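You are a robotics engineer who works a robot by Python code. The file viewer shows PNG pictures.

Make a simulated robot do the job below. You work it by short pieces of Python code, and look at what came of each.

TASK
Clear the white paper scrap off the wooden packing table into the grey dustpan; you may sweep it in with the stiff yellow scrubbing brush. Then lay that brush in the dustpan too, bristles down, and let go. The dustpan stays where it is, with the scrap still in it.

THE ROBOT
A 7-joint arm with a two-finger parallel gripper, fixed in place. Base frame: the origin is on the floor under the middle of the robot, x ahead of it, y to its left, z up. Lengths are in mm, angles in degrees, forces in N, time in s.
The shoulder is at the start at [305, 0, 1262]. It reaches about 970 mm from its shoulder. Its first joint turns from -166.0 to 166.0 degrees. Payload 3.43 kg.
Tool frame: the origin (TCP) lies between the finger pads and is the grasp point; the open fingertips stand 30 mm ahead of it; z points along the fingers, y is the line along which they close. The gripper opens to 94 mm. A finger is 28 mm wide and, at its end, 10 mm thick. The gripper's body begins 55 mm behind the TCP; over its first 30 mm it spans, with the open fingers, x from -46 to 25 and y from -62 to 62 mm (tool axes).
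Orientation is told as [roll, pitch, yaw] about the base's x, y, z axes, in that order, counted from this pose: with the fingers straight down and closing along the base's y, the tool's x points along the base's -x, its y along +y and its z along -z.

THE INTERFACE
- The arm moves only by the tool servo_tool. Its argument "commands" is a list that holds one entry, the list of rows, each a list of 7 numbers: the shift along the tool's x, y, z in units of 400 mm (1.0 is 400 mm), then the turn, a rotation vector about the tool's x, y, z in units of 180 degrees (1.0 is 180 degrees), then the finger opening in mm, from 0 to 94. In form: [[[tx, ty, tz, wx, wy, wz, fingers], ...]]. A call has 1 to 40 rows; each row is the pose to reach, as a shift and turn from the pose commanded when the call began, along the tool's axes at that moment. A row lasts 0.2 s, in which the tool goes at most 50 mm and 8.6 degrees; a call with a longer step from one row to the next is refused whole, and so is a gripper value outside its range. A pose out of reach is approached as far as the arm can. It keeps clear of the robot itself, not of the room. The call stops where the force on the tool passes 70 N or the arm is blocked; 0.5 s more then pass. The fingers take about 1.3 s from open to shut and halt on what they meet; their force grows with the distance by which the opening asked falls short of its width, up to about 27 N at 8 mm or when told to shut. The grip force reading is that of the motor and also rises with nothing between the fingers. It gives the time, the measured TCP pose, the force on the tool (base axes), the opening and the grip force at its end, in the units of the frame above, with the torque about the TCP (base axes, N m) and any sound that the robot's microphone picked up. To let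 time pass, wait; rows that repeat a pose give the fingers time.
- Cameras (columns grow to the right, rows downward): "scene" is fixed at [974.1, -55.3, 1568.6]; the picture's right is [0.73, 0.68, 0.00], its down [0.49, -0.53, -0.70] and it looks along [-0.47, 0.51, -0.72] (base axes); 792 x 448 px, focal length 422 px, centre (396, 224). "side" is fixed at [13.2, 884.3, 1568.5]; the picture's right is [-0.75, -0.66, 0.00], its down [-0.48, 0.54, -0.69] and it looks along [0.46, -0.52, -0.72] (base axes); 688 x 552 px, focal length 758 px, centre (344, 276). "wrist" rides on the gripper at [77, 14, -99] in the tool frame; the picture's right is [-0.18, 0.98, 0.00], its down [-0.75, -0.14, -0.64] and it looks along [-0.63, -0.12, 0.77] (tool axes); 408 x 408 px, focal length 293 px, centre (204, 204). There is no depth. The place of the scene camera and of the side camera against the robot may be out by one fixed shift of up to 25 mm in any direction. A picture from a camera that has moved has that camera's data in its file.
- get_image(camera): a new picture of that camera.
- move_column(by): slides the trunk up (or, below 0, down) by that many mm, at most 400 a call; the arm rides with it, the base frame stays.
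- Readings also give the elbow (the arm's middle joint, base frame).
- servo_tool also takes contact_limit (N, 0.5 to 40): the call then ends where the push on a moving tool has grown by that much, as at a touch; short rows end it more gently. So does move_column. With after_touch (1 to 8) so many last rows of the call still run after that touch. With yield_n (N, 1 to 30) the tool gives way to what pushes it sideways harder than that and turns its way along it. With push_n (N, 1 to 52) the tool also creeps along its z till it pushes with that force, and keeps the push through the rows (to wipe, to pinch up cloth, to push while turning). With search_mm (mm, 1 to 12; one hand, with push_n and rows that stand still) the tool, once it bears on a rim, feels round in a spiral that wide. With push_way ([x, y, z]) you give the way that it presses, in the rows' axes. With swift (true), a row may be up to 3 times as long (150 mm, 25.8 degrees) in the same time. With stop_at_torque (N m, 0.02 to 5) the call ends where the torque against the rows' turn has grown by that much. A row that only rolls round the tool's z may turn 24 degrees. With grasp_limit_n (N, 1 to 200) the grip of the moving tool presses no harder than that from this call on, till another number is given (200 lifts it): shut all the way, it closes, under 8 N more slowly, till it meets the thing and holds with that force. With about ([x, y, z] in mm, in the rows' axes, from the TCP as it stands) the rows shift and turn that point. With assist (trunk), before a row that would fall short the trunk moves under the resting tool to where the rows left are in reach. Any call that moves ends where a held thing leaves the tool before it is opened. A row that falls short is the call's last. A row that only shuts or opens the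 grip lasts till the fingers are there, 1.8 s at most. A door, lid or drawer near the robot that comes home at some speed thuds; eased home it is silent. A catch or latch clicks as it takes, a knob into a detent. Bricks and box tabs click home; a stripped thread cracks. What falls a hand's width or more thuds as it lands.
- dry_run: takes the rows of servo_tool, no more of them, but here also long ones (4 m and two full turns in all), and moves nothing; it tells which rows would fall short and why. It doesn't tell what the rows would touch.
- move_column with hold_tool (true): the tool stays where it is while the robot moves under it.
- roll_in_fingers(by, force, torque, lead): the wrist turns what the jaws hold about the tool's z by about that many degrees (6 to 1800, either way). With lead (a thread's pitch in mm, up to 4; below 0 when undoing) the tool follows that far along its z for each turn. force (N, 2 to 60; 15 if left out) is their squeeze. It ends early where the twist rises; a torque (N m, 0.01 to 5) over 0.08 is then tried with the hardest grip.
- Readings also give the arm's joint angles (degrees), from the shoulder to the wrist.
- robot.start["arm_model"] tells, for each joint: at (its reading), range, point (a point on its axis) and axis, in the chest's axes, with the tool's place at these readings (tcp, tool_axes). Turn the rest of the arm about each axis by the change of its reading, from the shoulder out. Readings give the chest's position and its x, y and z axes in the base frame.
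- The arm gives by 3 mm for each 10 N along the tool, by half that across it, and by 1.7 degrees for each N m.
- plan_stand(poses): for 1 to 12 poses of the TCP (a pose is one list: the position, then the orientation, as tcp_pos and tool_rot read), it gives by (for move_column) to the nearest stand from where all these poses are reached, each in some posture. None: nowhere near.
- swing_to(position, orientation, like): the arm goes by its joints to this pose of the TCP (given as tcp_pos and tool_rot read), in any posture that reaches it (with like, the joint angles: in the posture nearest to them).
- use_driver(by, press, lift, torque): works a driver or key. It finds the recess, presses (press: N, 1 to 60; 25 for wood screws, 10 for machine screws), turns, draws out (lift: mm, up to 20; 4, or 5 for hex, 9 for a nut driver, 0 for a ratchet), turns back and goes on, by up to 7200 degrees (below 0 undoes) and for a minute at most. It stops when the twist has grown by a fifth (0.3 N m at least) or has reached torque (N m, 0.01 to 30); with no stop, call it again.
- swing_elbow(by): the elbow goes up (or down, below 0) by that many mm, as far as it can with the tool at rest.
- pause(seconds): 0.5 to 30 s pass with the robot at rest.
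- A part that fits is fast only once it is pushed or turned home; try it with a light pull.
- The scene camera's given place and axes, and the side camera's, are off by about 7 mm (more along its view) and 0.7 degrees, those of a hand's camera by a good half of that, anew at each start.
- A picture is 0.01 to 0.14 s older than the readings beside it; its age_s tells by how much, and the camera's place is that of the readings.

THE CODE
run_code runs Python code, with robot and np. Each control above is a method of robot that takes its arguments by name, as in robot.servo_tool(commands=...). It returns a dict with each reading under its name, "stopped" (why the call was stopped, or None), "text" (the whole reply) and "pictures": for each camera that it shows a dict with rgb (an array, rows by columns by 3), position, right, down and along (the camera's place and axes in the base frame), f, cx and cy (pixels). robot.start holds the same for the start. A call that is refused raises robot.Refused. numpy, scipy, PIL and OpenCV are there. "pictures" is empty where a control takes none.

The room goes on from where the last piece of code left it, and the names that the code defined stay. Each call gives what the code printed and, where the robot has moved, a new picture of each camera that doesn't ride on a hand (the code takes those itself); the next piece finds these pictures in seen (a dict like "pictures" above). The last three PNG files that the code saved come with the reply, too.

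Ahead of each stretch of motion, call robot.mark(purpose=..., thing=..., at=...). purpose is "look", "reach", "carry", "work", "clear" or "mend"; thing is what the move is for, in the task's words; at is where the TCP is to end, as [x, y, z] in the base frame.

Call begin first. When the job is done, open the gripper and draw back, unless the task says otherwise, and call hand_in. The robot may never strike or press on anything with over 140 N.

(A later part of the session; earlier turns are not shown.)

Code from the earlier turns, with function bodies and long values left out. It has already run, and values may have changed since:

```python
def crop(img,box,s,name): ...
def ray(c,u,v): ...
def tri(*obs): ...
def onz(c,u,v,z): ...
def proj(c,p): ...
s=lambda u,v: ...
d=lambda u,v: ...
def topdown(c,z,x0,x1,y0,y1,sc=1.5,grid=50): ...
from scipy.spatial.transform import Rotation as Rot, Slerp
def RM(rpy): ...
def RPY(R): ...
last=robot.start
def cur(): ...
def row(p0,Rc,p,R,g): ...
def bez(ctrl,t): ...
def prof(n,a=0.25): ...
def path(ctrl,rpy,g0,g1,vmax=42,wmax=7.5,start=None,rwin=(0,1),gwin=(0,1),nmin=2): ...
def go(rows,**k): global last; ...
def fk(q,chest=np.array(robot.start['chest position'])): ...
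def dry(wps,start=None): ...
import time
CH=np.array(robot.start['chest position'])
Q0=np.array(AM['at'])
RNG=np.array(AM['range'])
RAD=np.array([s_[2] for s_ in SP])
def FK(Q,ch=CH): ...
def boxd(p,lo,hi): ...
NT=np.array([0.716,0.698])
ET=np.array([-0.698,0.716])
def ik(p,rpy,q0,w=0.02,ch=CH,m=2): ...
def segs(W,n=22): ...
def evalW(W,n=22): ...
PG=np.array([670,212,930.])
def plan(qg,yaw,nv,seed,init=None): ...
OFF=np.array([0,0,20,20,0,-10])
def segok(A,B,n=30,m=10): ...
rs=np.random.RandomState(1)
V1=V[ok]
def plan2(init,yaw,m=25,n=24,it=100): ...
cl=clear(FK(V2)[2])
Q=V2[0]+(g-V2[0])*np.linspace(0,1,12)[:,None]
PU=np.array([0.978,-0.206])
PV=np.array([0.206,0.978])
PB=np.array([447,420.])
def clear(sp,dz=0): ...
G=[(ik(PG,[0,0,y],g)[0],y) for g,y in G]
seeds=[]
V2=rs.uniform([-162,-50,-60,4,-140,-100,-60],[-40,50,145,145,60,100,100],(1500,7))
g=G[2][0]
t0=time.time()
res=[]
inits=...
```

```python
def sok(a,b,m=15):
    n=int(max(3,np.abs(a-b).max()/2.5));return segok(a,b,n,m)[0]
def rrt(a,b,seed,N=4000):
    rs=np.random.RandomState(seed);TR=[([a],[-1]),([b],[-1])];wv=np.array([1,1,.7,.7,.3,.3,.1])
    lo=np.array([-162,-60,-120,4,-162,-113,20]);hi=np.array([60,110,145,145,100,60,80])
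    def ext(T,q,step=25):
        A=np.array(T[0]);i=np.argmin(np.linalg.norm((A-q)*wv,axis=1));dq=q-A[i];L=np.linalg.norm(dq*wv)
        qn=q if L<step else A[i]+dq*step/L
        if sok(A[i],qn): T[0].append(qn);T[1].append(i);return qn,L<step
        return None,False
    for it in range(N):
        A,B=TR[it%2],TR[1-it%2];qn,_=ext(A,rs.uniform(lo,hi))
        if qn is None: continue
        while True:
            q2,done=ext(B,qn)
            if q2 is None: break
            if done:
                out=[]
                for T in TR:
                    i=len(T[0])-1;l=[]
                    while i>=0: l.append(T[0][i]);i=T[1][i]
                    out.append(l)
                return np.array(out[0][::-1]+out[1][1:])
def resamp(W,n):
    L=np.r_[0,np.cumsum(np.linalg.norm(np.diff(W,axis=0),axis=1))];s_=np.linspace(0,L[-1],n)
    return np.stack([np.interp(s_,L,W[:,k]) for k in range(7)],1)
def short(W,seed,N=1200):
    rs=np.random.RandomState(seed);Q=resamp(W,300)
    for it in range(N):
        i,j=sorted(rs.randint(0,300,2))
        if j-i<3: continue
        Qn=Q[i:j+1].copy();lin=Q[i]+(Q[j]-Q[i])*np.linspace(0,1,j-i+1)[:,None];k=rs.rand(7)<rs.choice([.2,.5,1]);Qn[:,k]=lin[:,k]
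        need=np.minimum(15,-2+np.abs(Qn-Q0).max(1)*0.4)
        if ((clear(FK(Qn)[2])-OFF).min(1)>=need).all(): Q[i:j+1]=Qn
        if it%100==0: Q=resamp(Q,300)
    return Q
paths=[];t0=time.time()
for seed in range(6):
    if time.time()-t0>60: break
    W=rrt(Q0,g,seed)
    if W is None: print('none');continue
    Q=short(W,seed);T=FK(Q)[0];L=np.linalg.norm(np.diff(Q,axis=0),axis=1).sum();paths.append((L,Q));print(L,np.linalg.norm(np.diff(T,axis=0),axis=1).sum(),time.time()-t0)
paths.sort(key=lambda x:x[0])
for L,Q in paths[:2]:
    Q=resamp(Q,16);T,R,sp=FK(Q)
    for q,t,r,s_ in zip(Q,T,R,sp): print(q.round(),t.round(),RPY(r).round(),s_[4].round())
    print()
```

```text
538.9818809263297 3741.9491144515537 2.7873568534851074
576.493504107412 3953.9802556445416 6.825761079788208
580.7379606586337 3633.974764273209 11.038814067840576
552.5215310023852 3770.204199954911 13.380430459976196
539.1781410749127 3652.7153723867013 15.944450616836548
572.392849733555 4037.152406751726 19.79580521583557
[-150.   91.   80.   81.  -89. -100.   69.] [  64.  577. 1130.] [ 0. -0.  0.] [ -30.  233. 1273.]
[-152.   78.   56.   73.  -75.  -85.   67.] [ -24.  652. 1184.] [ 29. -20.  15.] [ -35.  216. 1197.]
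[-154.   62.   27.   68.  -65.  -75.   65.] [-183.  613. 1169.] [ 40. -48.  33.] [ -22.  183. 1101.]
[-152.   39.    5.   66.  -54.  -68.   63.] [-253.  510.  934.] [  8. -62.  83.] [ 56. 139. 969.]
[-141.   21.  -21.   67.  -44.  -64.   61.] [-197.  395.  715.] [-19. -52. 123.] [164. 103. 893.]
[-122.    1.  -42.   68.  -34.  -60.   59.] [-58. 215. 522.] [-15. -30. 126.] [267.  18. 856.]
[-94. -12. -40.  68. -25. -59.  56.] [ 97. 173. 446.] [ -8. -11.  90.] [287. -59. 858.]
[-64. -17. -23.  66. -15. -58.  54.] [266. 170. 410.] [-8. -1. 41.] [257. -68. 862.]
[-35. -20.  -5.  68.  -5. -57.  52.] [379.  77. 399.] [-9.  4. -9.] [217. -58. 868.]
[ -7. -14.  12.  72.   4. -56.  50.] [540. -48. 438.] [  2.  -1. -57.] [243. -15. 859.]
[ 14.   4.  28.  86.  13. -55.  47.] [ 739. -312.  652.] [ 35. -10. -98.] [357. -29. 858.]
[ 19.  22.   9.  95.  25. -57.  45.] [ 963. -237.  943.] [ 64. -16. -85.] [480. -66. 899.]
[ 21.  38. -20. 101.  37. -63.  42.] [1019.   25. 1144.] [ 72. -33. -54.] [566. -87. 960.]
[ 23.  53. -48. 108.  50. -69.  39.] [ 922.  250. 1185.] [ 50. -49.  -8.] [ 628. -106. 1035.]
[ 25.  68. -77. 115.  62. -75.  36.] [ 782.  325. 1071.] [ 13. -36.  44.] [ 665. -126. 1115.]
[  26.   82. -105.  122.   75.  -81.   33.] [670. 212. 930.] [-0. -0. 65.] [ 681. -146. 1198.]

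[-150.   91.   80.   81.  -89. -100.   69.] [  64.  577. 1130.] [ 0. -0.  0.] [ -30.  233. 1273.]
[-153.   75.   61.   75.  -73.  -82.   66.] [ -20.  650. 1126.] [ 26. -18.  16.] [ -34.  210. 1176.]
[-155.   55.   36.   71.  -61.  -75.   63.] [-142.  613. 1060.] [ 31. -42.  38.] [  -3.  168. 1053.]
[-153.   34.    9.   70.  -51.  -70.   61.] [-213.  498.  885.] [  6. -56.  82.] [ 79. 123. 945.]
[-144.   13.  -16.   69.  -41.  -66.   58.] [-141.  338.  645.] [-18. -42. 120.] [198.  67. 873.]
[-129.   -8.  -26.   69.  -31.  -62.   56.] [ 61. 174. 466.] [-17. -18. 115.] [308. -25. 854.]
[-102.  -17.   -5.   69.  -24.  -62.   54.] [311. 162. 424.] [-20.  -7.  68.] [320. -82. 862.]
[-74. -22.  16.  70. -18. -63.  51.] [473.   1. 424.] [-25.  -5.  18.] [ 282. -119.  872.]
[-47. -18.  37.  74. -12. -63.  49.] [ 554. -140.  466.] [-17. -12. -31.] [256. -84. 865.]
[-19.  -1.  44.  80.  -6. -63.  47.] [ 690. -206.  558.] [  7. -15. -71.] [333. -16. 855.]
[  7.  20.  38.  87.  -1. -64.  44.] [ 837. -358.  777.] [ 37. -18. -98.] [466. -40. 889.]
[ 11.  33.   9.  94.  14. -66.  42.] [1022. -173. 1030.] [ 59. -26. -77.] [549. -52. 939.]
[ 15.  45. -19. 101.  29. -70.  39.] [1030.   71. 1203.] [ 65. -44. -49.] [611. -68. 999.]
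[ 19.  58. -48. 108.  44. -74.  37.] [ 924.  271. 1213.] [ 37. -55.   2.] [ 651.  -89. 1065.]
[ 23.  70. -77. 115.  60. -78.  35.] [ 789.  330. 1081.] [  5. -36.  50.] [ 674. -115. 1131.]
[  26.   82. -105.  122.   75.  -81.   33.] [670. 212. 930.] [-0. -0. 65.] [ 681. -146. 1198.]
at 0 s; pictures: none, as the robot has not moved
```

```python
from scipy.sparse import lil_matrix
def feats(Q,dz=0,m=25,wq=2.0,wr=120):
    T,R,sp=FK(Q,CH+[0,0,dz]);need=np.minimum(m,-2+np.abs(Q-Q0).max(1)*0.8)
    return np.c_[T,Q*wq,R.reshape(-1,9)*wr],np.c_[np.maximum(0,need[:,None]-(clear(sp,dz)-OFF))*4,np.maximum(0,RNG[:,0]+4-Q)*30,np.maximum(0,Q-RNG[:,1]+4)*30]
def smooth(Q,yaw,n=50,dz=0,iters=400,**k):
    Q=resamp(Q,n);Rg=RM([0,0,yaw])
    def goal(q):
        T,R,_=FK(q,CH+[0,0,dz]);return np.c_[(T-PG)*10,(R-Rg).reshape(-1,9)*1500]
    def tot(Q):
        a,b=feats(Q,dz,**k);return (np.diff(a,axis=0)**2).sum()+(b**2).sum()+(goal(Q[-1])**2).sum()
    lam=100;c0=tot(Q)
    for it in range(iters):
        a,b=feats(Q,dz,**k);gq=goal(Q[-1])[0];Ja=[];Jb=[];Jg=[]
        for j in range(7):
            e=np.eye(7)[j]*1e-2;a2,b2=feats(Q+e,dz,**k);Ja.append((a2-a)/1e-2);Jb.append((b2-b)/1e-2);Jg.append((goal(Q[-1]+e)[0]-gq)/1e-2)
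        Ja=np.stack(Ja,-1);Jb=np.stack(Jb,-1);Jg=np.stack(Jg,-1);H=np.zeros((n*7,n*7));gr=np.zeros(n*7)
        for i in range(n):
            I=slice(7*i,7*i+7);H[I,I]+=Jb[i].T@Jb[i];gr[I]+=Jb[i].T@b[i]
            if i:
                I2=slice(7*i-7,7*i+7);J=np.c_[-Ja[i-1],Ja[i]];H[I2,I2]+=J.T@J;gr[I2]+=J.T@(a[i]-a[i-1])
        H[-7:,-7:]+=Jg.T@Jg;gr[-7:]+=Jg.T@gq
        for tr in range(8):
            dq=-np.linalg.solve(H[7:,7:]+lam*np.eye(n*7-7),gr[7:]).reshape(-1,7);dq*=min(1,3/np.abs(dq).max())
            Qn=Q.copy();Qn[1:]+=dq;c1=tot(Qn)
            if c1<c0: Q,c0=Qn,c1;lam=max(lam/3,.01);break
            lam*=4
    return c0,Q
def showQ(Q,st=3):
    T,R,sp=FK(Q);cl=clear(sp);print('len',np.linalg.norm(np.diff(T,axis=0),axis=1).sum())
    for i in list(range(0,len(Q)-1,st))+[len(Q)-1]: print(i,Q[i].round(),T[i].round(),RPY(R[i]).round(),sp[i,4].round(),cl[i,:4].round())
sm=[]
for L,Q in paths[:2]:
    c0,Qs=smooth(Q,65);sm.append(Qs);print(c0);showQ(Qs)
```

```text
code16:24: RuntimeWarning: invalid value encountered in multiply
  dq=-np.linalg.solve(H[7:,7:]+lam*np.eye(n*7-7),gr[7:]).reshape(-1,7);dq*=min(1,3/np.abs(dq).max())
65023.83290407072
len 1302.2370811485675
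0 [-150.   91.   80.   81.  -89. -100.   69.] [  64.  577. 1130.] [ 0. -0.  0.] [ -30.  233. 1273.] [ -1. 123. 321. 372.]
3 [-158.   70.   60.   88.  -76. -106.   72.] [  11.  537. 1097.] [  9. -12.   5.] [ -43.  175. 1142.] [ 34. 134. 301. 373.]
6 [-160.   52.   39.   93.  -65. -111.   79.] [ -39.  490. 1063.] [ 18. -23.  10.] [  -2.  137. 1031.] [ 26. 133. 292. 381.]
9 [-160.   36.   21.  101.  -57. -111.   86.] [ -76.  428. 1022.] [ 29. -30.  15.] [ 60. 104. 953.] [ 24. 129. 291. 331.]
12 [-159.   21.   10.  114.  -46. -111.   90.] [-70. 355. 970.] [ 32. -28.  25.] [141.  71. 895.] [ 28. 127. 274. 289.]
15 [-155.    9.   -2.  125.  -35. -111.   95.] [-55. 277. 923.] [ 30. -22.  37.] [218.  42. 865.] [ 25. 127. 233. 258.]
18 [-146.   -4.  -11.  135.  -23. -110.   93.] [-10. 211. 882.] [ 24. -15.  48.] [294.   2. 854.] [ 26. 133. 204. 257.]
21 [-134.  -18.  -15.  142.  -12. -106.   84.] [ 56. 164. 844.] [18. -7. 57.] [362. -70. 863.] [ 25. 149. 208. 283.]
24 [-115.  -27.  -11.  143.    4. -105.   69.] [129. 162. 810.] [14.  4. 58.] [ 365. -140.  883.] [ 24. 160. 219. 239.]
27 [ -94.  -28.   -4.  143.   20. -106.   54.] [198. 203. 814.] [20.  9. 52.] [ 314. -158.  886.] [ 52. 105. 143. 155.]
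30 [ -72.  -26.    1.  143.   34. -108.   42.] [270. 233. 835.] [31. 10. 46.] [ 261. -140.  881.] [128.  87.  95.  94.]
33 [ -51.  -23.    3.  143.   48. -111.   34.] [342. 248. 870.] [42.  8. 40.] [229. -98. 873.] [142.  79.  51.  75.]
36 [ -30.  -19.   -1.  143.   53. -111.   27.] [421. 252. 901.] [49. -1. 30.] [222. -47. 865.] [172.  78.  44.  44.]
39 [  -8.  -10.  -19.  138.   49. -111.   19.] [498. 278. 910.] [ 48. -10.  28.] [264.   7. 856.] [225.  69.  54.  70.]
42 [  15.    2.  -43.  131.   48. -111.   16.] [569. 295. 923.] [ 42. -16.  33.] [351.  14. 856.] [268.  74.  62. 107.]
45 [  30.   23.  -67.  126.   54. -111.   19.] [619. 271. 931.] [ 26. -15.  47.] [473. -57. 894.] [278.  86.  45. 116.]
48 [  30.   47.  -82.  123.   58. -111.   21.] [658. 228. 930.] [ 6. -5. 61.] [ 581. -119.  986.] [290.  96.  49. 151.]
49 [  29.   54.  -86.  122.   60. -111.   20.] [670. 212. 930.] [ 0. -0. 65.] [ 610. -129. 1023.] [294.  98.  52. 169.]
65212.662306280734
len 1301.7950342777485
0 [-150.   91.   80.   81.  -89. -100.   69.] [  64.  577. 1130.] [ 0. -0.  0.] [ -30.  233. 1273.] [ -1. 123. 321. 372.]
3 [-158.   69.   58.   88.  -75. -106.   72.] [   8.  534. 1096.] [  9. -12.   5.] [ -42.  172. 1133.] [ 33. 134. 301. 373.]
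6 [-160.   50.   36.   94.  -64. -111.   79.] [ -45.  483. 1061.] [ 20. -24.  11.] [   5.  133. 1020.] [ 25. 132. 294. 378.]
9 [-160.   33.   18.  104.  -55. -111.   86.] [ -76.  413. 1015.] [ 30. -30.  17.] [ 75.  97. 939.] [ 24. 129. 291. 321.]
12 [-158.   18.    7.  117.  -43. -111.   90.] [-67. 337. 962.] [ 32. -27.  29.] [160.  65. 886.] [ 31. 126. 263. 281.]
15 [-153.    6.   -5.  128.  -32. -111.   94.] [-48. 257. 914.] [ 29. -21.  41.] [237.  34. 861.] [ 25. 127. 224. 254.]
18 [-143.   -8.  -13.  138.  -19. -107.   90.] [  6. 197. 872.] [ 24. -13.  53.] [319. -18. 854.] [ 25. 137. 200. 268.]
21 [-128.  -22.  -14.  143.   -6. -102.   77.] [ 74. 161. 833.] [19. -4. 60.] [ 375. -100.  872.] [ 25. 157. 221. 283.]
24 [-109.  -29.   -8.  143.   11. -102.   60.] [146. 172. 806.] [18.  6. 60.] [ 355. -160.  890.] [ 24. 142. 193. 212.]
27 [ -87.  -29.   -2.  143.   26. -104.   46.] [214. 211. 818.] [26.  9. 54.] [ 298. -164.  888.] [ 67.  99. 126. 135.]
30 [ -67.  -27.    2.  143.   40. -108.   35.] [286. 235. 844.] [36.  8. 48.] [ 248. -137.  882.] [134.  88.  86.  85.]
33 [ -47.  -22.    3.  143.   52. -111.   29.] [357. 248. 880.] [46.  4. 41.] [223. -89. 872.] [144.  80.  45.  64.]
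36 [ -26.  -18.   -3.  143.   53. -111.   22.] [434. 251. 902.] [49. -5. 31.] [222. -38. 864.] [178.  80.  45.  44.]
39 [  -4.   -9.  -22.  137.   49. -111.   16.] [506. 282. 912.] [ 47. -13.  30.] [272.  12. 855.] [231.  69.  57.  74.]
42 [  17.    3.  -46.  130.   49. -111.   15.] [574. 295. 925.] [ 41. -17.  35.] [361.  11. 857.] [269.  75.  57. 108.]
45 [  30.   25.  -68.  126.   54. -111.   19.] [620. 269. 932.] [ 24. -15.  48.] [479. -61. 897.] [278.  86.  45. 118.]
48 [  30.   47.  -82.  123.   58. -111.   20.] [658. 227. 930.] [ 6. -5. 62.] [ 582. -119.  987.] [290.  96.  49. 152.]
49 [  29.   54.  -86.  122.   60. -111.   20.] [670. 212. 930.] [ 0. -0. 65.] [ 610. -129. 1023.] [294.  98.  52. 169.]
at 0 s; pictures: none, as the robot has not moved
```

```python
def wps_of(Q,n):
    Q=Q[np.linspace(0,len(Q)-1,n+1).round().astype(int)][1:];T,R,_=FK(Q);return [list(t)+list(RPY(r)) for t,r in zip(T,R)]
later=[[678,218,815,0,0,65],[678,218,900,0,0,65],[470,520,900,0,0,78],[470,520,830,0,0,78],[470,520,930,0,0,78],[850,240,930,0,0,55],[850,240,860,0,0,55]]
print(dry(wps_of(sm[0],30)+later))
```

```text
would fall short: row 33, 34, 35, 36 (row 33: joint 1 at its end (1 is at the shoulder); short by 268.0 mm and 9.0 degrees; another posture of the arm reaches the last pose; with assist the robot looks for a place from which the rows are in reach)
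at 0 s; pictures: scene, side
```

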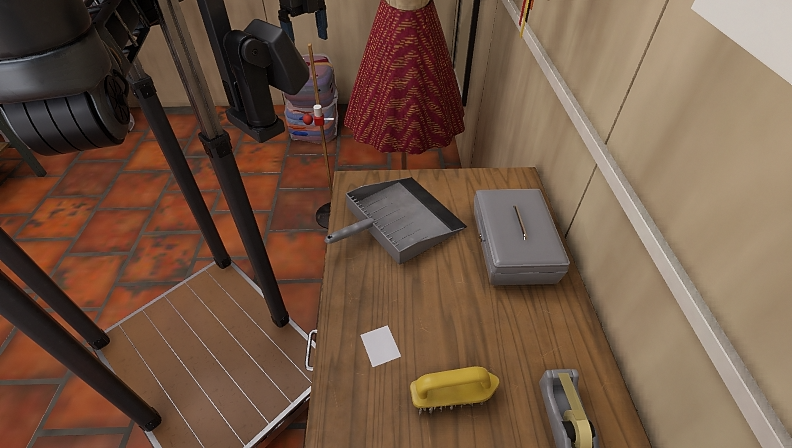

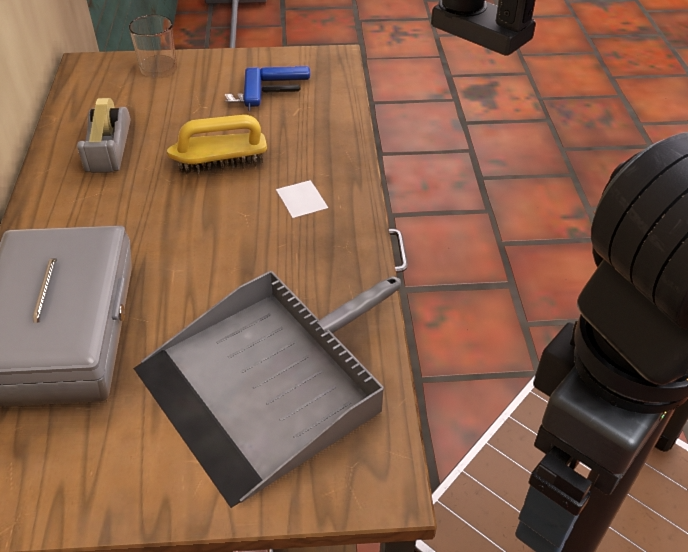

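```python
def follow(wps,q):
    out=[]
    for w in wps:
        q,e=ik(np.array(w[:3]),w[3:],q,w=0.05,m=1);out.append(q)
    return np.array(out)
WP=wps_of(sm[0],49);QF=follow(WP,Q0.copy())
for i in range(0,49,3): print(i+1,QF[i].round())
goals=[ik(PG,[0,0,65],np.array(x,float))[0] for x in ([26,82,-105,122,75,-81,33],[10,104,-132,121,84,-47,39],[29,60,-90,122,62,-105,20])]
for i in range(19,40,2):
    for gg in goals:
        c,o,T,R,rot,_=evalW(np.array([QF[i],gg]),50);print(i+1,gg[:2].round(),c.min(0).round(),o.round().ravel(),round(rot))
```

```text
1 [-155.   88.   79.   83.  -90.  -97.   69.]
4 [-163.   69.   61.   90.  -79. -101.   72.]
7 [-163.   48.   37.   94.  -65. -108.   80.]
10 [-163.   31.   20.  105.  -55. -110.   86.]
13 [-163.   17.   12.  118.  -43. -110.   90.]
16 [-163.    5.    6.  128.  -31. -111.   94.]
19 [-162.   -8.    5.  137.  -18. -110.   94.]
22 [-158.  -21.    8.  143.   -2. -106.   92.]
25 [-149.  -30.   18.  143.   18. -100.   85.]
28 [-140.  -35.   30.  143.   35.  -91.   76.]
31 [-131.  -41.   40.  143.   49.  -80.   68.]
34 [-122.  -45.   47.  143.   62.  -69.   59.]
37 [-117.  -47.   55.  142.   62.  -64.   53.]
40 [-126.  -46.   68.  135.   64.  -64.   48.]
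43 [-138.  -52.   79.  129.   69.  -68.   42.]
46 [-146.  -64.   83.  125.   72.  -78.   36.]
49 [-152.  -75.   80.  122.   72.  -89.   30.]
20 [26. 82.] [-91. -33.  44.  46. 166. 130.] [ 397.    0. 1235.] 124
20 [ 13. 110.] [-82. -48.  34.  62. 166.  -0.] [ 395.    0. 1389.] 174
20 [30. 59.] [-77. -21.  45.  47. 166. 169.] [ 340.    0. 1074.] 83
22 [26. 82.] [-75. -35.  44.  47. 147. 130.] [ 406.    0. 1238.] 131
22 [ 13. 110.] [-95. -36.  34.  62. 147.  -0.] [ 419.    0. 1397.] 176
22 [30. 59.] [-60. -23.  45.  48. 147. 169.] [ 343.    0. 1072.] 92
24 [26. 82.] [-62. -36.  44.  52. 147. 130.] [ 415.    0. 1229.] 140
24 [ 13. 110.] [-67. -35.  35.  56. 147.  -0.] [ 450.    0. 1397.] 181
24 [30. 59.] [-68. -23.  45.  52. 147. 169.] [ 345.    0. 1059.] 104
26 [26. 82.] [-45. -36.  45.  51. 146. 130.] [ 412.    0. 1192.] 147
26 [ 13. 110.] [-71. -35.  37.  49. 146.  -0.] [ 466.    0. 1376.] 186
26 [30. 59.] [-39. -26.  46.  57. 146. 169.] [ 334.    0. 1016.] 112
28 [26. 82.] [ -1. -38.  46.  49. 146. 130.] [ 407.    0. 1152.] 153
28 [ 13. 110.] [-52. -35.  37.  46. 146.  -0.] [ 477.    0. 1352.] 190
28 [30. 59.] [ 15. -27.  46.  63. 146. 169.] [323.   0. 972.] 119
30 [26. 82.] [ 45. -39.  46.  51. 146. 130.] [ 400.    0. 1111.] 158
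30 [ 13. 110.] [ -2. -37.  38.  46. 146.  -0.] [ 484.    0. 1328.] 194
30 [30. 59.] [ 69. -27.  47.  71. 146. 169.] [312.   0. 930.] 125
32 [26. 82.] [ 90. -38.  46.  55. 146. 130.] [ 390.    0. 1069.] 162
32 [ 13. 110.] [ 45. -38.  38.  49. 146.  -0.] [ 488.    0. 1305.] 198
32 [30. 59.] [114. -25.  47.  76. 146. 169.] [300.   2. 887.] 130
34 [26. 82.] [131. -34.  44.  60. 146. 130.] [ 381.    1. 1027.] 165
34 [ 13. 110.] [ 88. -40.  38.  51. 146.  -0.] [ 488.    0. 1287.] 200
34 [30. 59.] [151. -32.  44.  60. 146. 169.] [285.   5. 844.] 134
36 [26. 82.] [165. -30.  40.  32. 146. 130.] [ 383.    4. 1004.] 168
36 [ 13. 110.] [123. -42.  38.  29. 146.  -0.] [ 501.    0. 1296.] 204
36 [30. 59.] [180. -41.  35.  38. 146. 169.] [278.  12. 816.] 136
38 [26. 82.] [190. -32.  36.  -6. 166. 130.] [ 390.   12. 1018.] 169
38 [ 13. 110.] [142. -37.  38. -10. 166.  -0.] [ 526.    5. 1337.] 208
38 [30. 59.] [187. -37.  24.   2. 166. 169.] [273.  24. 820.] 137
40 [26. 82.] [207. -32.  27. -27. 191. 124.] [ 399.   28. 1059.] 173
40 [ 13. 110.] [154. -30.  37. -26. 191.  -0.] [ 552.   17. 1395.] 212
40 [30. 59.] [196. -27.  11. -19. 191. 169.] [272.  44. 853.] 139
at 0 s; pictures: none, as the robot has not moved
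```

```python
out=[]
for i in range(12,34,2):
    for j in range(36,50,2):
        c,o,T,R,rot,_=evalW(np.array([QF[i-1],sm[0][j]]),50)
        if c.min()>5 and o[0,0]<190: print(i,j,c.min(0).round(),o.round().ravel(),round(rot))
# variant: change over while the upper arm hangs vertical, behind the post
Wi=np.array([Q0,sm[0][3],sm[0][9],sm[0][13],[-150,1,-6,132,-27,-110,94],[-12,1,-143,132,-27,-110,94],[-8,25,-143,143,-10,-105,80],[10,45,-140,143,30,-105,60],[20,65,-120,140,60,-105,30],goals[0]],float)
print(clear(FK(resamp(Wi,60))[2]).min(0))
c0,QB=smooth(Wi,65,n=60,wq=1.2);print(c0);showQ(QB)
```

```text
24 36 [ 16.  66.  37.  43. 146. 206.] [ 51.   0. 341.] 53
24 38 [ 11.  61.  26.   9. 147. 206.] [ 74.   0. 411.] 56
26 36 [ 34.  71.  37.  43. 146. 202.] [ 35.   0. 281.] 48
26 38 [ 34.  65.  25.  11. 146. 202.] [ 56.   0. 349.] 52
26 44 [  6.  11.  43.  12. 146. 202.] [183.   0. 653.] 63
28 36 [ 75.  75.  37.  44. 146. 198.] [ 21.   0. 225.] 41
28 38 [ 75.  68.  24.  13. 146. 198.] [ 42.   0. 289.] 46
28 44 [ 54.  18.  43.  14. 146. 198.] [169.   1. 604.] 66
30 36 [128.  78.  37.  44. 146. 194.] [ 12.   1. 174.] 32
30 38 [128.  70.  23.  14. 146. 194.] [ 30.   3. 236.] 39
30 44 [104.  24.  43.  15. 146. 194.] [158.   4. 562.] 68
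32 36 [130.  78.  37.  44. 146. 190.] [ 17.   7. 136.] 24
32 38 [134.  72.  23.  16. 146. 190.] [ 23.  11. 200.] 32
32 44 [152.  31.  41.  16. 146. 190.] [148.  10. 526.] 68
[-41.   27.6  14.3  67.1 146.5  35.5]
36785.49865548686
len 1234.371264318962
0 [-150.   91.   80.   81.  -89. -100.   69.] [  64.  577. 1130.] [ 0. -0.  0.] [ -30.  233. 1273.] [ -1. 123. 321. 372.]
3 [-157.   76.   65.   87.  -79. -104.   71.] [  28.  547. 1109.] [ 7. -8.  3.] [ -47.  188. 1177.] [ 33. 133. 307. 372.]
6 [-160.   62.   51.   92.  -71. -108.   75.] [  -7.  516. 1088.] [ 14. -16.   5.] [ -30.  155. 1088.] [ 29. 135. 298. 376.]
9 [-160.   50.   36.   94.  -65. -111.   82.] [ -41.  483. 1066.] [ 21. -24.   7.] [   4.  133. 1020.] [ 25. 132. 296. 378.]
12 [-160.   39.   23.   99.  -61. -111.   87.] [ -67.  442. 1040.] [ 30. -30.   9.] [ 45. 111. 967.] [ 25. 130. 296. 342.]
15 [-158.   29.   11.  107.  -55. -111.   91.] [ -73.  395. 1008.] [ 36. -30.  14.] [100.  92. 921.] [ 25. 126. 290. 304.]
18 [-148.   19.   -7.  115.  -47. -111.   96.] [-71. 352. 976.] [ 39. -30.  20.] [161.  89. 890.] [ 25. 120. 247. 264.]
21 [-127.   14.  -32.  121.  -38. -111.  101.] [-64. 316. 946.] [ 38. -27.  28.] [213.  92. 875.] [ 29. 114. 205. 223.]
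24 [-104.   12.  -59.  125.  -30. -111.  104.] [-57. 279. 919.] [ 35. -24.  36.] [252.  91. 867.] [ 25. 112. 177. 199.]
27 [ -78.   12.  -87.  129.  -22. -111.  106.] [-44. 244. 894.] [ 30. -20.  44.] [288.  90. 864.] [ 25. 110. 152. 180.]
30 [ -56.   18. -113.  134.  -11. -111.  111.] [-15. 210. 870.] [ 25. -17.  53.] [340. 111. 870.] [ 25.  98. 107. 140.]
33 [ -42.   25. -129.  139.   -1. -111.  112.] [ 37. 181. 849.] [ 19. -15.  61.] [401. 125. 885.] [ 25.  89.  73. 113.]
36 [ -30.   31. -137.  143.   10. -111.  109.] [ 98. 164. 831.] [ 10. -10.  67.] [458. 117. 901.] [ 25.  91.  65. 119.]
39 [ -17.   36. -137.  143.   22. -111.  101.] [165. 179. 820.] [ 3. -4. 67.] [508.  88. 918.] [ 29. 103.  74. 128.]
42 [  -5.   41. -133.  143.   33. -111.   91.] [236. 196. 823.] [-1.  2. 67.] [551.  49. 939.] [ 77. 103.  88. 139.]
45 [   6.   46. -127.  143.   42. -111.   80.] [311. 205. 836.] [-3.  6. 66.] [584.   2. 964.] [147.  59.  74.  89.]
48 [  15.   51. -120.  143.   50. -110.   69.] [386. 207. 857.] [-3.  7. 65.] [608. -48. 992.] [223.  35.  45.  72.]
51 [  23.   56. -114.  138.   57. -107.   56.] [464. 208. 867.] [-1.  8. 65.] [ 621.  -95. 1021.] [303.  25.  45.  51.]
54 [  27.   60. -107.  132.   62. -103.   44.] [543. 210. 880.] [ 0.  6. 65.] [ 630. -125. 1049.] [300.  25.  57.  70.]
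57 [  29.   64.  -99.  127.   65. -100.   34.] [619. 211. 910.] [ 0.  3. 65.] [ 641. -142. 1078.] [299.  59.  77. 136.]
59 [ 29.  66. -95. 122.  67. -98.  27.] [670. 212. 930.] [-0.  0. 65.] [ 647. -149. 1097.] [299.  98.  52. 169.]
at 0 s; pictures: none, as the robot has not moved
```

```python
print(dry(wps_of(QB,30)+later))
for i,j in [(0,12),(0,15),(0,17),(15,30),(16,30),(17,30),(17,32),(18,32),(17,33),(18,34),(30,59),(33,59),(36,59)]:
    c,o,T,R,rot,_=evalW(np.array([QB[i],QB[j]]),50);print(i,j,c[5:].min(0).round(),o.round().ravel(),round(rot))
```

```text
would fall short: row 26, 27, 28, 29, 30, 31, 32, 33, 34, 35, 36, 37 (row 26: the arm would meet the robot's body; short by 46.0 mm and 2.0 degrees; another posture of the arm reaches the last pose; with assist the robot looks for a place from which the rows are in reach)
0 12 [  5. 124. 293. 342. 333.  41.] [ 10.   0. 219.] 50
0 15 [ -3. 124. 282. 304. 303.  42.] [ 19.   0. 287.] 62
0 17 [-22. 121. 265. 279. 285.  40.] [ 31.   0. 350.] 72
15 30 [-35.  84. 107. 126. 198. 206.] [ 25.   0. 289.] 50
16 30 [-21.  87. 107. 130. 198. 208.] [ 18.   0. 256.] 45
17 30 [ -9.  89. 107. 133. 198. 210.] [ 11.   0. 225.] 40
17 32 [-18.  78.  81. 103. 181. 209.] [ 23.   0. 280.] 50
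18 32 [-12.  81.  81. 106. 181. 209.] [ 17.   0. 251.] 45
17 33 [-25.  73.  73.  92. 171. 207.] [ 28.   0. 309.] 54
18 34 [-31.  72.  67.  87. 162. 205.] [ 27.   0. 308.] 54
30 59 [-63.  16.  20. -30. 203. 157.] [190.  26. 821.] 44
33 59 [-49.  23.   4. -32. 181. 157.] [159.  26. 739.] 36
36 59 [ -3.  28.  -3. -32. 162. 157.] [129.  18. 655.] 25
at 0 s; pictures: scene, side
```

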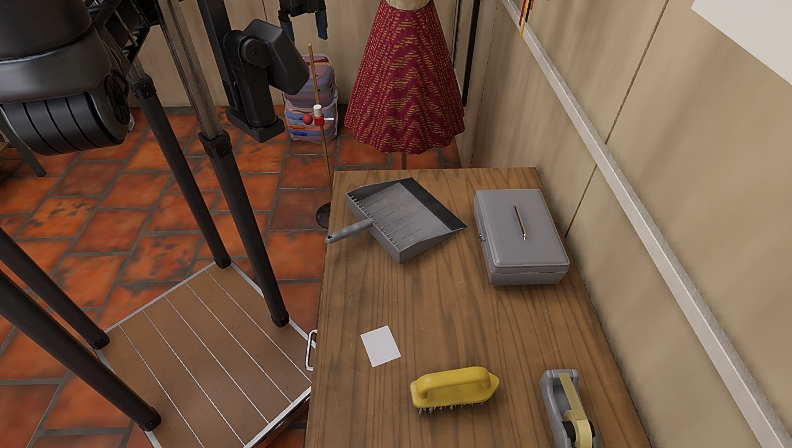

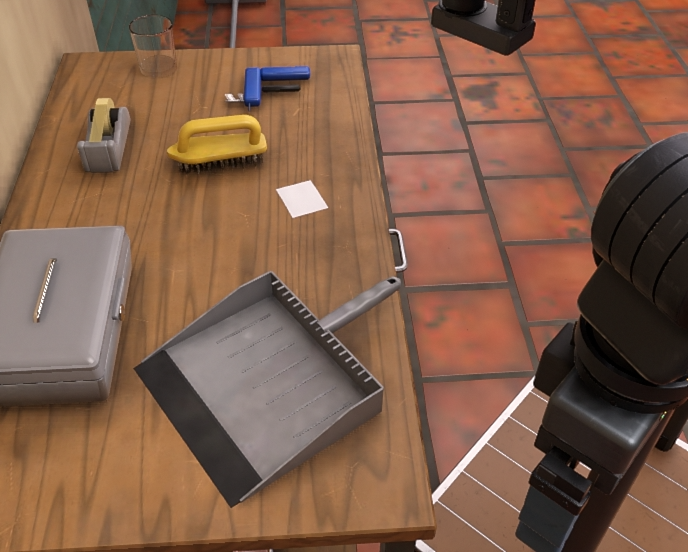

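```python
OFF=np.array([0,45,25,25,0,-10])
best=[]
rs=np.random.RandomState(0)
for i in (13,14,15,16):
    A=QF[i-1];bb=None
    mu=np.array([-22,14,-140,139,-10,-108,100.]);sg=np.array([8,5,3,3,10,3,8.])
    for gen in range(12):
        Bs=np.clip(mu+sg*rs.randn(60,7),[-60,10,-141,100,-60,-110,60],[30,40,-100,143,60,-60,130]);sc=[]
        for B in Bs:
            c,o,T,R,rot,_=evalW(np.array([A,B]),25);sc.append(min(c[:,0].min(),24)*3+B[1]-0.1*np.linalg.norm(T[0,-1]-[40,180,850])-0.1*abs(RPY(R[-1])[2]-55))
        k=np.argsort(sc)[::-1][:10];mu=Bs[k].mean(0);sg=Bs[k].std(0)*1.2+0.2
    c,o,T,R,rot,_=evalW(np.array([A,mu]),50);print(i,A.round(),mu.round(),c.min(0).round(),o.round(),T[0,-1],RPY(R[-1]));best.append(mu)
B=best[2]
c0,QC=smooth(np.vstack([B,QB[33:]]),65,n=36,wq=1.0,m=28);showQ(QC)
QF2=follow(wps_of(QC,35),B.copy());showQ(QF2)
```

```text
13 [-163.   17.   12.  118.  -43. -110.   90.] [ -48.   25. -140.  140.  -23. -109.  124.] [ 26.  77.  77. 104. 168. 207.] [[ 72.   0. 329.]] [ 13.3 143.6 863.7] [ 34.1 -20.6  52. ]
14 [-163.   13.    9.  122.  -39. -110.   92.] [ -43.   27. -140.  140.  -13. -107.  123.] [ 25.  77.  71.  99. 167. 206.] [[ 74.   0. 325.]] [ 27.  146.1 844.6] [ 27.1 -16.1  55.8]
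15 [-163.    9.    7.  125.  -36. -110.   93.] [ -38.   26. -140.  141.  -11. -106.  126.] [ 25.  81.  71. 105. 157. 206.] [[ 78.   0. 302.]] [ 31.8 152.7 851.4] [ 28.1 -11.4  50.6]
16 [-163.    5.    6.  128.  -31. -111.   94.] [ -39.   31. -140.  142.   -7.  -99.  125.] [ 25.  72.  64.  84. 153. 202.] [[113.   0. 344.]] [ 32.7 158.8 847.3] [ 30.1 -10.7  56.7]
len 666.0177331709027
0 [ -38.   26. -140.  141.  -11. -106.  126.] [ 32. 153. 851.] [ 28. -11.  51.] [414. 116. 885.] [ 52.  91.  71. 120.]
3 [ -26.   31. -143.  143.    5. -103.  122.] [ 76. 153. 830.] [19. -4. 54.] [462. 103. 899.] [ 31.  96.  66. 133.]
6 [ -15.   36. -143.  143.   21. -100.  115.] [124. 154. 814.] [11.  3. 56.] [508.  78. 915.] [ 28. 106.  74. 140.]
9 [  -4.   41. -139.  143.   36.  -98.  106.] [177. 164. 815.] [ 7. 11. 56.] [547.  42. 935.] [ 49. 122.  87. 149.]
12 [   6.   46. -135.  143.   49.  -97.   97.] [234. 167. 824.] [ 6. 18. 55.] [580.  -1. 960.] [ 97.  86. 103. 145.]
15 [  14.   50. -129.  141.   61.  -97.   87.] [293. 169. 834.] [ 5. 23. 54.] [603. -42. 985.] [151.  74. 110. 103.]
18 [  19.   54. -123.  136.   73.  -99.   78.] [352. 169. 844.] [ 6. 29. 53.] [ 617.  -74. 1009.] [208.  73.  87.  71.]
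21 [  22.   58. -117.  130.   84. -101.   69.] [412. 168. 855.] [ 7. 35. 53.] [ 630.  -94. 1033.] [266.  73.  61.  56.]
24 [  23.   62. -112.  124.   91. -103.   61.] [472. 170. 875.] [ 8. 37. 53.] [ 646. -104. 1062.] [307.  73.  52.  70.]
27 [  23.   67. -108.  123.   88. -102.   52.] [530. 181. 887.] [ 8. 29. 56.] [ 659. -113. 1092.] [308.  73.  60.  84.]
30 [  24.   71. -104.  123.   82.  -99.   44.] [583. 193. 902.] [ 5. 18. 59.] [ 666. -125. 1119.] [308.  74.  75. 114.]
33 [  26.   73. -102.  122.   76.  -94.   36.] [635. 204. 919.] [ 2.  7. 62.] [ 668. -140. 1139.] [305.  85.  76. 156.]
35 [  28.   75. -100.  122.   72.  -90.   30.] [670. 212. 930.] [ 0.  0. 65.] [ 666. -152. 1147.] [303.  98.  52. 169.]
len 649.8467506722711
0 [ -36.   28. -141.  142.   -5. -105.  126.] [ 46. 153. 844.] [25. -9. 52.] [431. 119. 891.] [ 43.  89.  66. 117.]
3 [ -28.   35. -140.  143.   12. -101.  124.] [ 91. 152. 823.] [16. -2. 55.] [481. 121. 913.] [ 28.  87.  68. 114.]
6 [ -20.   42. -138.  143.   29.  -95.  120.] [141. 158. 813.] [10.  6. 56.] [535. 112. 943.] [ 30.  90.  85. 119.]
9 [ -12.   50. -135.  143.   43.  -89.  113.] [196. 166. 817.] [ 7. 14. 56.] [590.  90. 983.] [ 63.  97. 113. 134.]
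12 [  -5.   59. -133.  142.   56.  -83.  104.] [254. 168. 827.] [ 6. 20. 55.] [ 637.   54. 1030.] [115.  79. 131. 129.]
15 [   3.   66. -130.  140.   70.  -80.   92.] [312. 169. 837.] [ 5. 25. 54.] [ 668.   13. 1074.] [170.  73. 102.  93.]
18 [   8.   71. -127.  134.   83.  -79.   78.] [372. 169. 848.] [ 6. 31. 53.] [ 684.  -26. 1111.] [227.  72.  80.  63.]
21 [  13.   75. -123.  128.   94.  -82.   66.] [432. 168. 860.] [ 7. 37. 53.] [ 690.  -55. 1137.] [286.  73.  54.  57.]
24 [  16.   79. -119.  123.   98.  -85.   57.] [493. 173. 879.] [ 8. 35. 54.] [ 695.  -74. 1167.] [322.  73.  53.  75.]
27 [  18.   82. -116.  122.   94.  -84.   49.] [548. 185. 891.] [ 7. 25. 57.] [ 697.  -91. 1193.] [319.  73.  64.  92.]
30 [  20.   86. -113.  123.   87.  -81.   43.] [600. 197. 908.] [ 4. 14. 60.] [ 696. -109. 1218.] [316.  77.  81. 127.]
33 [  23.   88. -110.  122.   80.  -77.   36.] [652. 208. 924.] [ 1.  4. 64.] [ 691. -130. 1234.] [312.  91.  63. 166.]
34 [  25.   88. -109.  122.   78.  -75.   34.] [670. 212. 930.] [ 0.  0. 65.] [ 689. -137. 1238.] [310.  98.  52. 169.]
at 0 s; pictures: none, as the robot has not moved
```

```python
def wprows(wps,g0=94,g1=94,vmax=44,wmax=7.8,start=None,a=0.2):
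    p0,Rc=start if start is not None else cur()
    Ps=np.array([p0]+[w[:3] for w in wps]);Rs=Rot.from_matrix([Rc]+[RM(w[3:6]) for w in wps])
    dl=np.maximum(np.linalg.norm(np.diff(Ps,axis=0),axis=1)/vmax,np.degrees((Rs[:-1].inv()*Rs[1:]).magnitude())/wmax)+1e-6
    L=np.r_[0,np.cumsum(dl)];n=max(1,int(np.ceil(L[-1]/(1-a))));ss=np.minimum(prof(n,a)*L[-1],L[-1]);sl=Slerp(L,Rs)
    return [row(p0,Rc,[np.interp(s_,L,Ps[:,k]) for k in range(3)],sl(s_).as_matrix(),g0+(g1-g0)*s_/L[-1]) for s_ in ss]
rows=wprows(WP[:15]);tx=robot.dry_run(commands=[rows])['text'];print(len(rows),tx)
if tx.startswith('every'):
    robot.mark(purpose='reach',thing='white paper scrap',at=[672,215,890])
    go(rows)
    A=np.array(last['joint angles']);c,o,T,R,rot,_=evalW(np.array([A,B]),50);print(c.min(0),o,T[0,0])
```

```text
13 every row is in reach
t: 3.8
tcp_pos: [-56.1, 276.6, 925.4]
tool_rot: [30.4, -22.3, 36.4]
wrist_force: [0.4, -0.7, 0.2]
wrist_torque: [0.01, -0.03, 0.0]
finger_gap: 93.7
gripper_force: 0.1
joint angles: [-152.9, 8.9, -4.0, 125.0, -34.7, -111.3, 95.0]
elbow: [211.1, 42.0, 870.9]
joints allow a turn about the tool's z of: [70.0, -270.0]
trunk travel left (down, up): [-377.0, 113.0]
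chest position: [306.3, 0.7, 1259.9]
chest axes: [[1.0, 0.0, -0.0007], [0.0, 1.0, -0.0005], [0.0007, 0.0005, 1.0]]
[ 24.5  82.2  70.8 105.8 157.1 206.4] [[ 64.3   0.  277.7]] [-54.8 277.8 925.1]
at 4 s; pictures: scene, side
```

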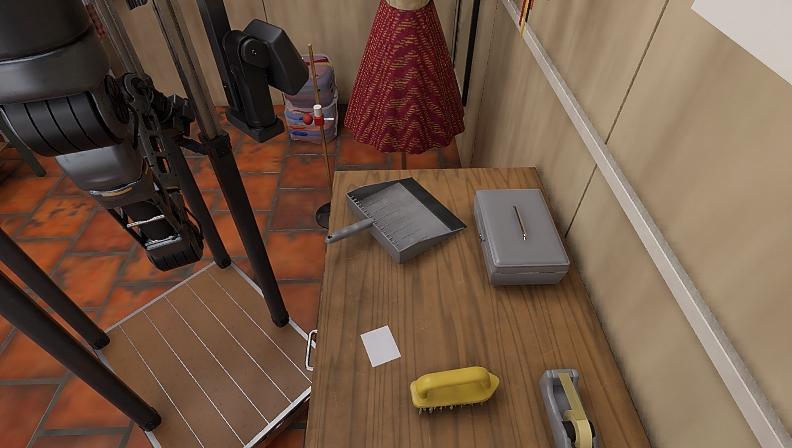

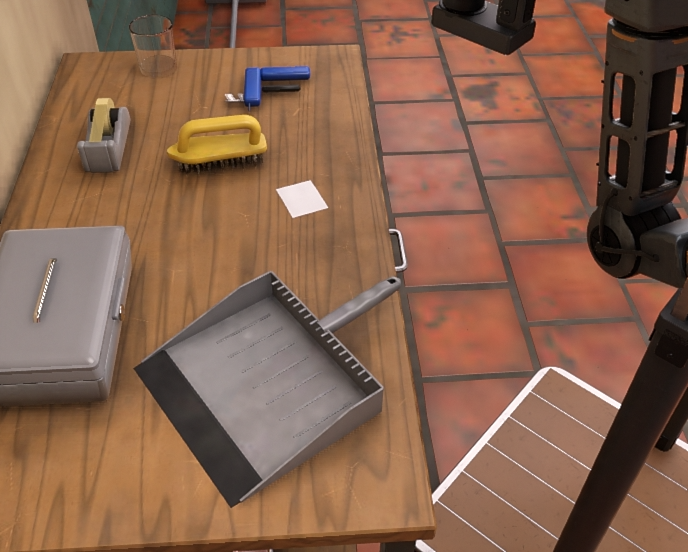

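```python
T,R,_=FK(B)
try:
    last=robot.swing_to(position=[float(x) for x in T[0]],orientation=[float(x) for x in RPY(R[0])],like=[float(x) for x in B]);print(last['text'])
    print(dry(wps_of(QC,18)+later))
except robot.Refused as e: print('refused',e)
```

```text
t: 8.9
tcp_pos: [32.4, 154.3, 852.5]
tool_rot: [28.1, -11.1, 50.5]
wrist_force: [-0.2, 0.6, -0.5]
wrist_torque: [0.0, 0.02, -0.02]
finger_gap: 93.7
gripper_force: 0.2
joint angles: [-39.6, 27.0, -139.1, 141.5, -9.8, -106.1, 127.0]
elbow: [408.5, 122.5, 891.3]
trunk travel left (down, up): [-377.0, 113.0]
chest position: [306.7, 0.7, 1259.7]
chest axes: [[1.0, 0.0, -0.001], [0.0, 1.0, -0.0005], [0.001, 0.0005, 1.0]]
every row is in reach
at 9 s; pictures: scene, side
```

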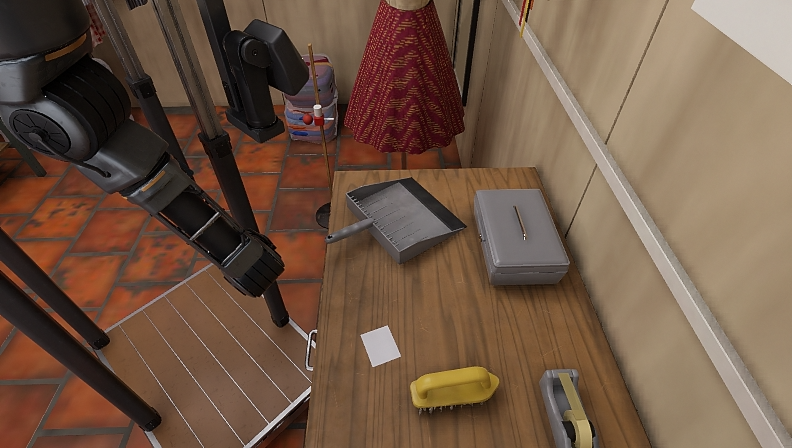

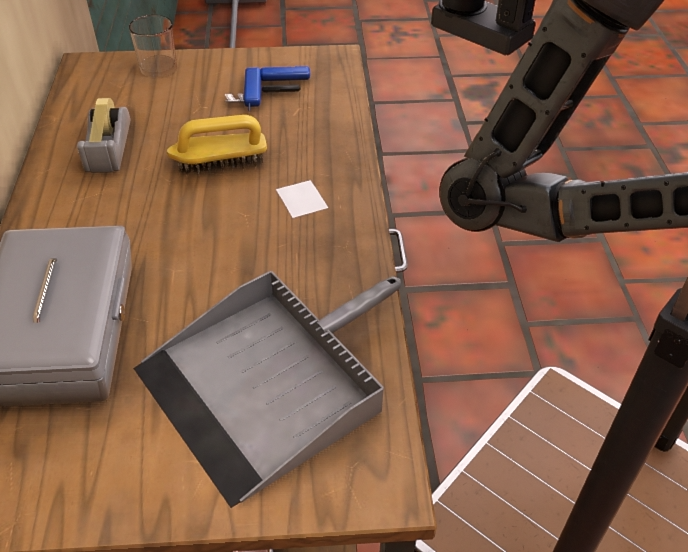

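```python
wp=wps_of(QC,35)
end=np.array([677,216,885.])
for k,w_ in enumerate(wp):
    f_=max(0,(k-23)/(34-23));w_[:3]=list(np.array(w_[:3])+(end-PG)*f_**1.5)
wp[-1]=list(end)+[0,0,65]
print(np.array(wp[22:]))
rows=wprows(wp);tx=robot.dry_run(commands=[rows])['text'];print(len(rows),tx)
def wpic(name='c.png',s_=3):
    c=robot.get_image(camera='wrist')['pictures']['wrist'];crop(c['rgb'],(0,0,408,300),s_,name);return c
if tx.startswith('every'):
    robot.mark(purpose='reach',thing='white paper scrap',at=[677,216,885])
    go(rows);W1=wpic()
```

```text
[[451.7 167.6 868.2   7.5  37.6  52.6]
 [472.5 169.5 875.3   7.8  37.1  52.9]
 [492.8 173.5 877.7   7.9  34.7  53.9]
 [512.3 177.6 878.9   7.9  31.8  54.9]
 [531.3 181.7 880.2   7.6  28.6  55.9]
 [549.9 186.  881.5   7.   25.1  56.9]
 [567.9 190.2 883.    6.2  21.5  57.9]
 [586.  194.5 884.1   5.3  17.9  59. ]
 [604.  198.7 884.9   4.4  14.3  60.1]
 [622.2 203.  885.3   3.4  10.7  61.2]
 [640.3 207.3 885.5   2.4   7.1  62.4]
 [658.5 211.6 885.4   1.2   3.5  63.7]
 [677.  216.  885.    0.    0.   65. ]]
21 every row is in reach
t: 13.4
tcp_pos: [676.2, 215.3, 884.7]
tool_rot: [-0.1, 0.0, 65.0]
wrist_force: [0.4, 0.6, -0.3]
wrist_torque: [0.0, 0.01, 0.02]
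finger_gap: 93.7
gripper_force: 0.0
joint angles: [21.2, 89.2, -116.4, 118.1, 75.9, -67.2, 34.9]
elbow: [694.9, -113.5, 1236.3]
joints allow a turn about the tool's z of: [160.0, -210.0]
trunk travel left (down, up): [-377.0, 113.0]
chest position: [305.8, 0.6, 1259.6]
chest axes: [[1.0, 0.0, -0.0016], [0.0, 1.0, -0.0003], [0.0016, 0.0003, 1.0]]
at 13 s; pictures: scene, side, c.png
```

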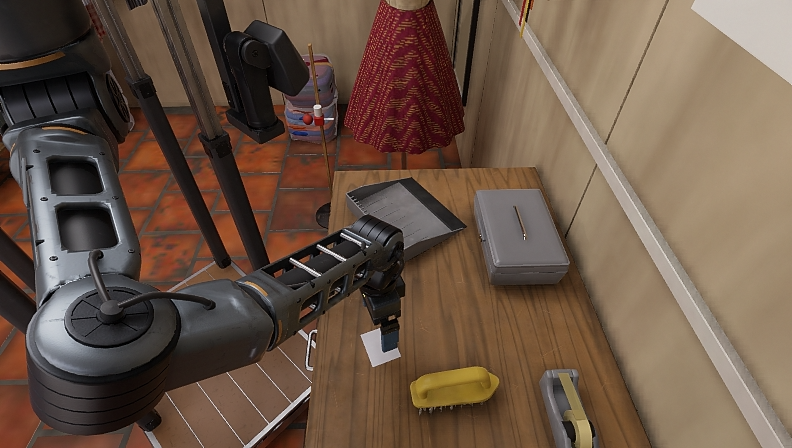

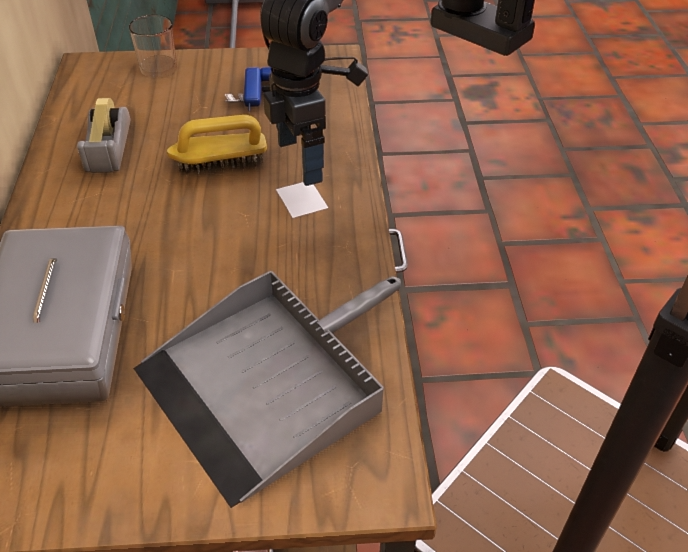

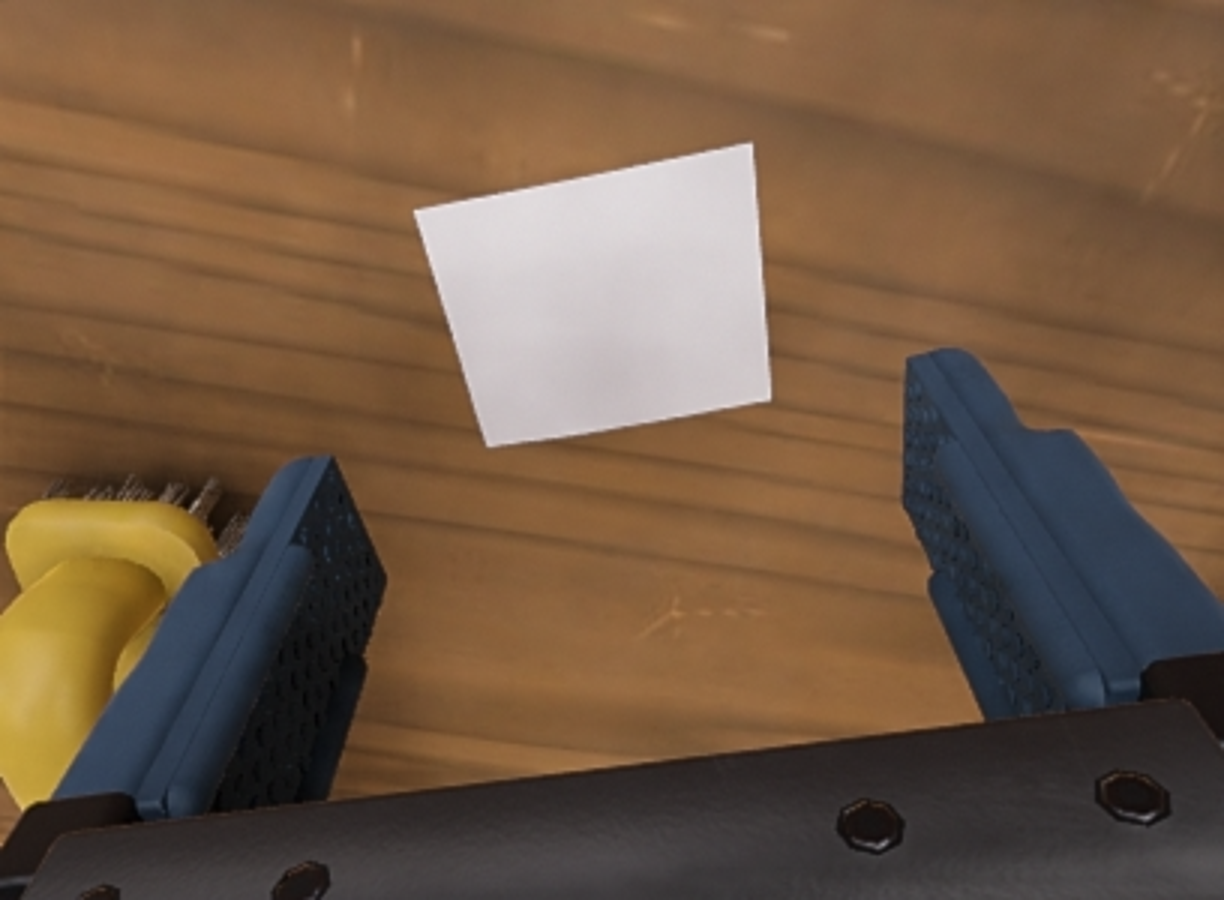

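```python
S1,D1=seen['scene'],seen['side'];pose1=cur()
cs=[(414,211),(752,142),(771,400),(487,447)]
for z in (775,780,785,790):
    q=np.array([onz(W1,u/3,v/3,z) for u,v in cs]);e=np.roll(q,-1,0)-q
    print(z,q.mean(0),np.linalg.norm(e,axis=1),np.degrees(np.arctan2(e[:,1],e[:,0])))
p0,Rc=cur()
print([proj(W1,p0+Rc@np.array([x,y,30]))*3 for y in (-47,47) for x in (-14,14)])
print([(proj(D1,p0+Rc@np.array([x,y,30]))-[250,100])*8 for y in (-47,57) for x in (-14,14)])
print([(proj(S1,p0+Rc@np.array([x,y,30]))-[350,290])*12 for y in (-57,47) for x in (-14,14)])
crop(D1['rgb'],(250,100,350,230),8,'a.png');crop(S1['rgb'],(350,290,420,375),12,'b.png');crop(W1['rgb'],(125,35,275,165),8,'c.png')
```

```text
775 [679.9 217.4 775. ] [76.4 61.6 76.5 61.3] [ 155.1   64.9  -25.1 -115.2]
780 [678.7 215.9 780. ] [74.6 60.1 74.7 59.8] [ 155.1   64.9  -25.1 -115.2]
785 [677.5 214.3 785. ] [72.8 58.6 72.9 58.4] [ 155.1   64.9  -25.1 -115.2]
790 [676.4 212.8 790. ] [71.  57.2 71.1 56.9] [ 155.1   64.9  -25.1 -115.2]
[array([378.3, 571.4]), array([319.5, 440.5]), array([889.8, 493.1]), array([892.8, 341.4])]
[array([317. , 354.1]), array([449.5, 320.3]), array([515.1, 662.1]), array([654. , 624.2])]
[array([548. , 839.5]), array([373.2, 906.9]), array([306.6, 284.2]), array([144., 341.])]
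at 13 s; pictures: a.png, b.png, c.png
```

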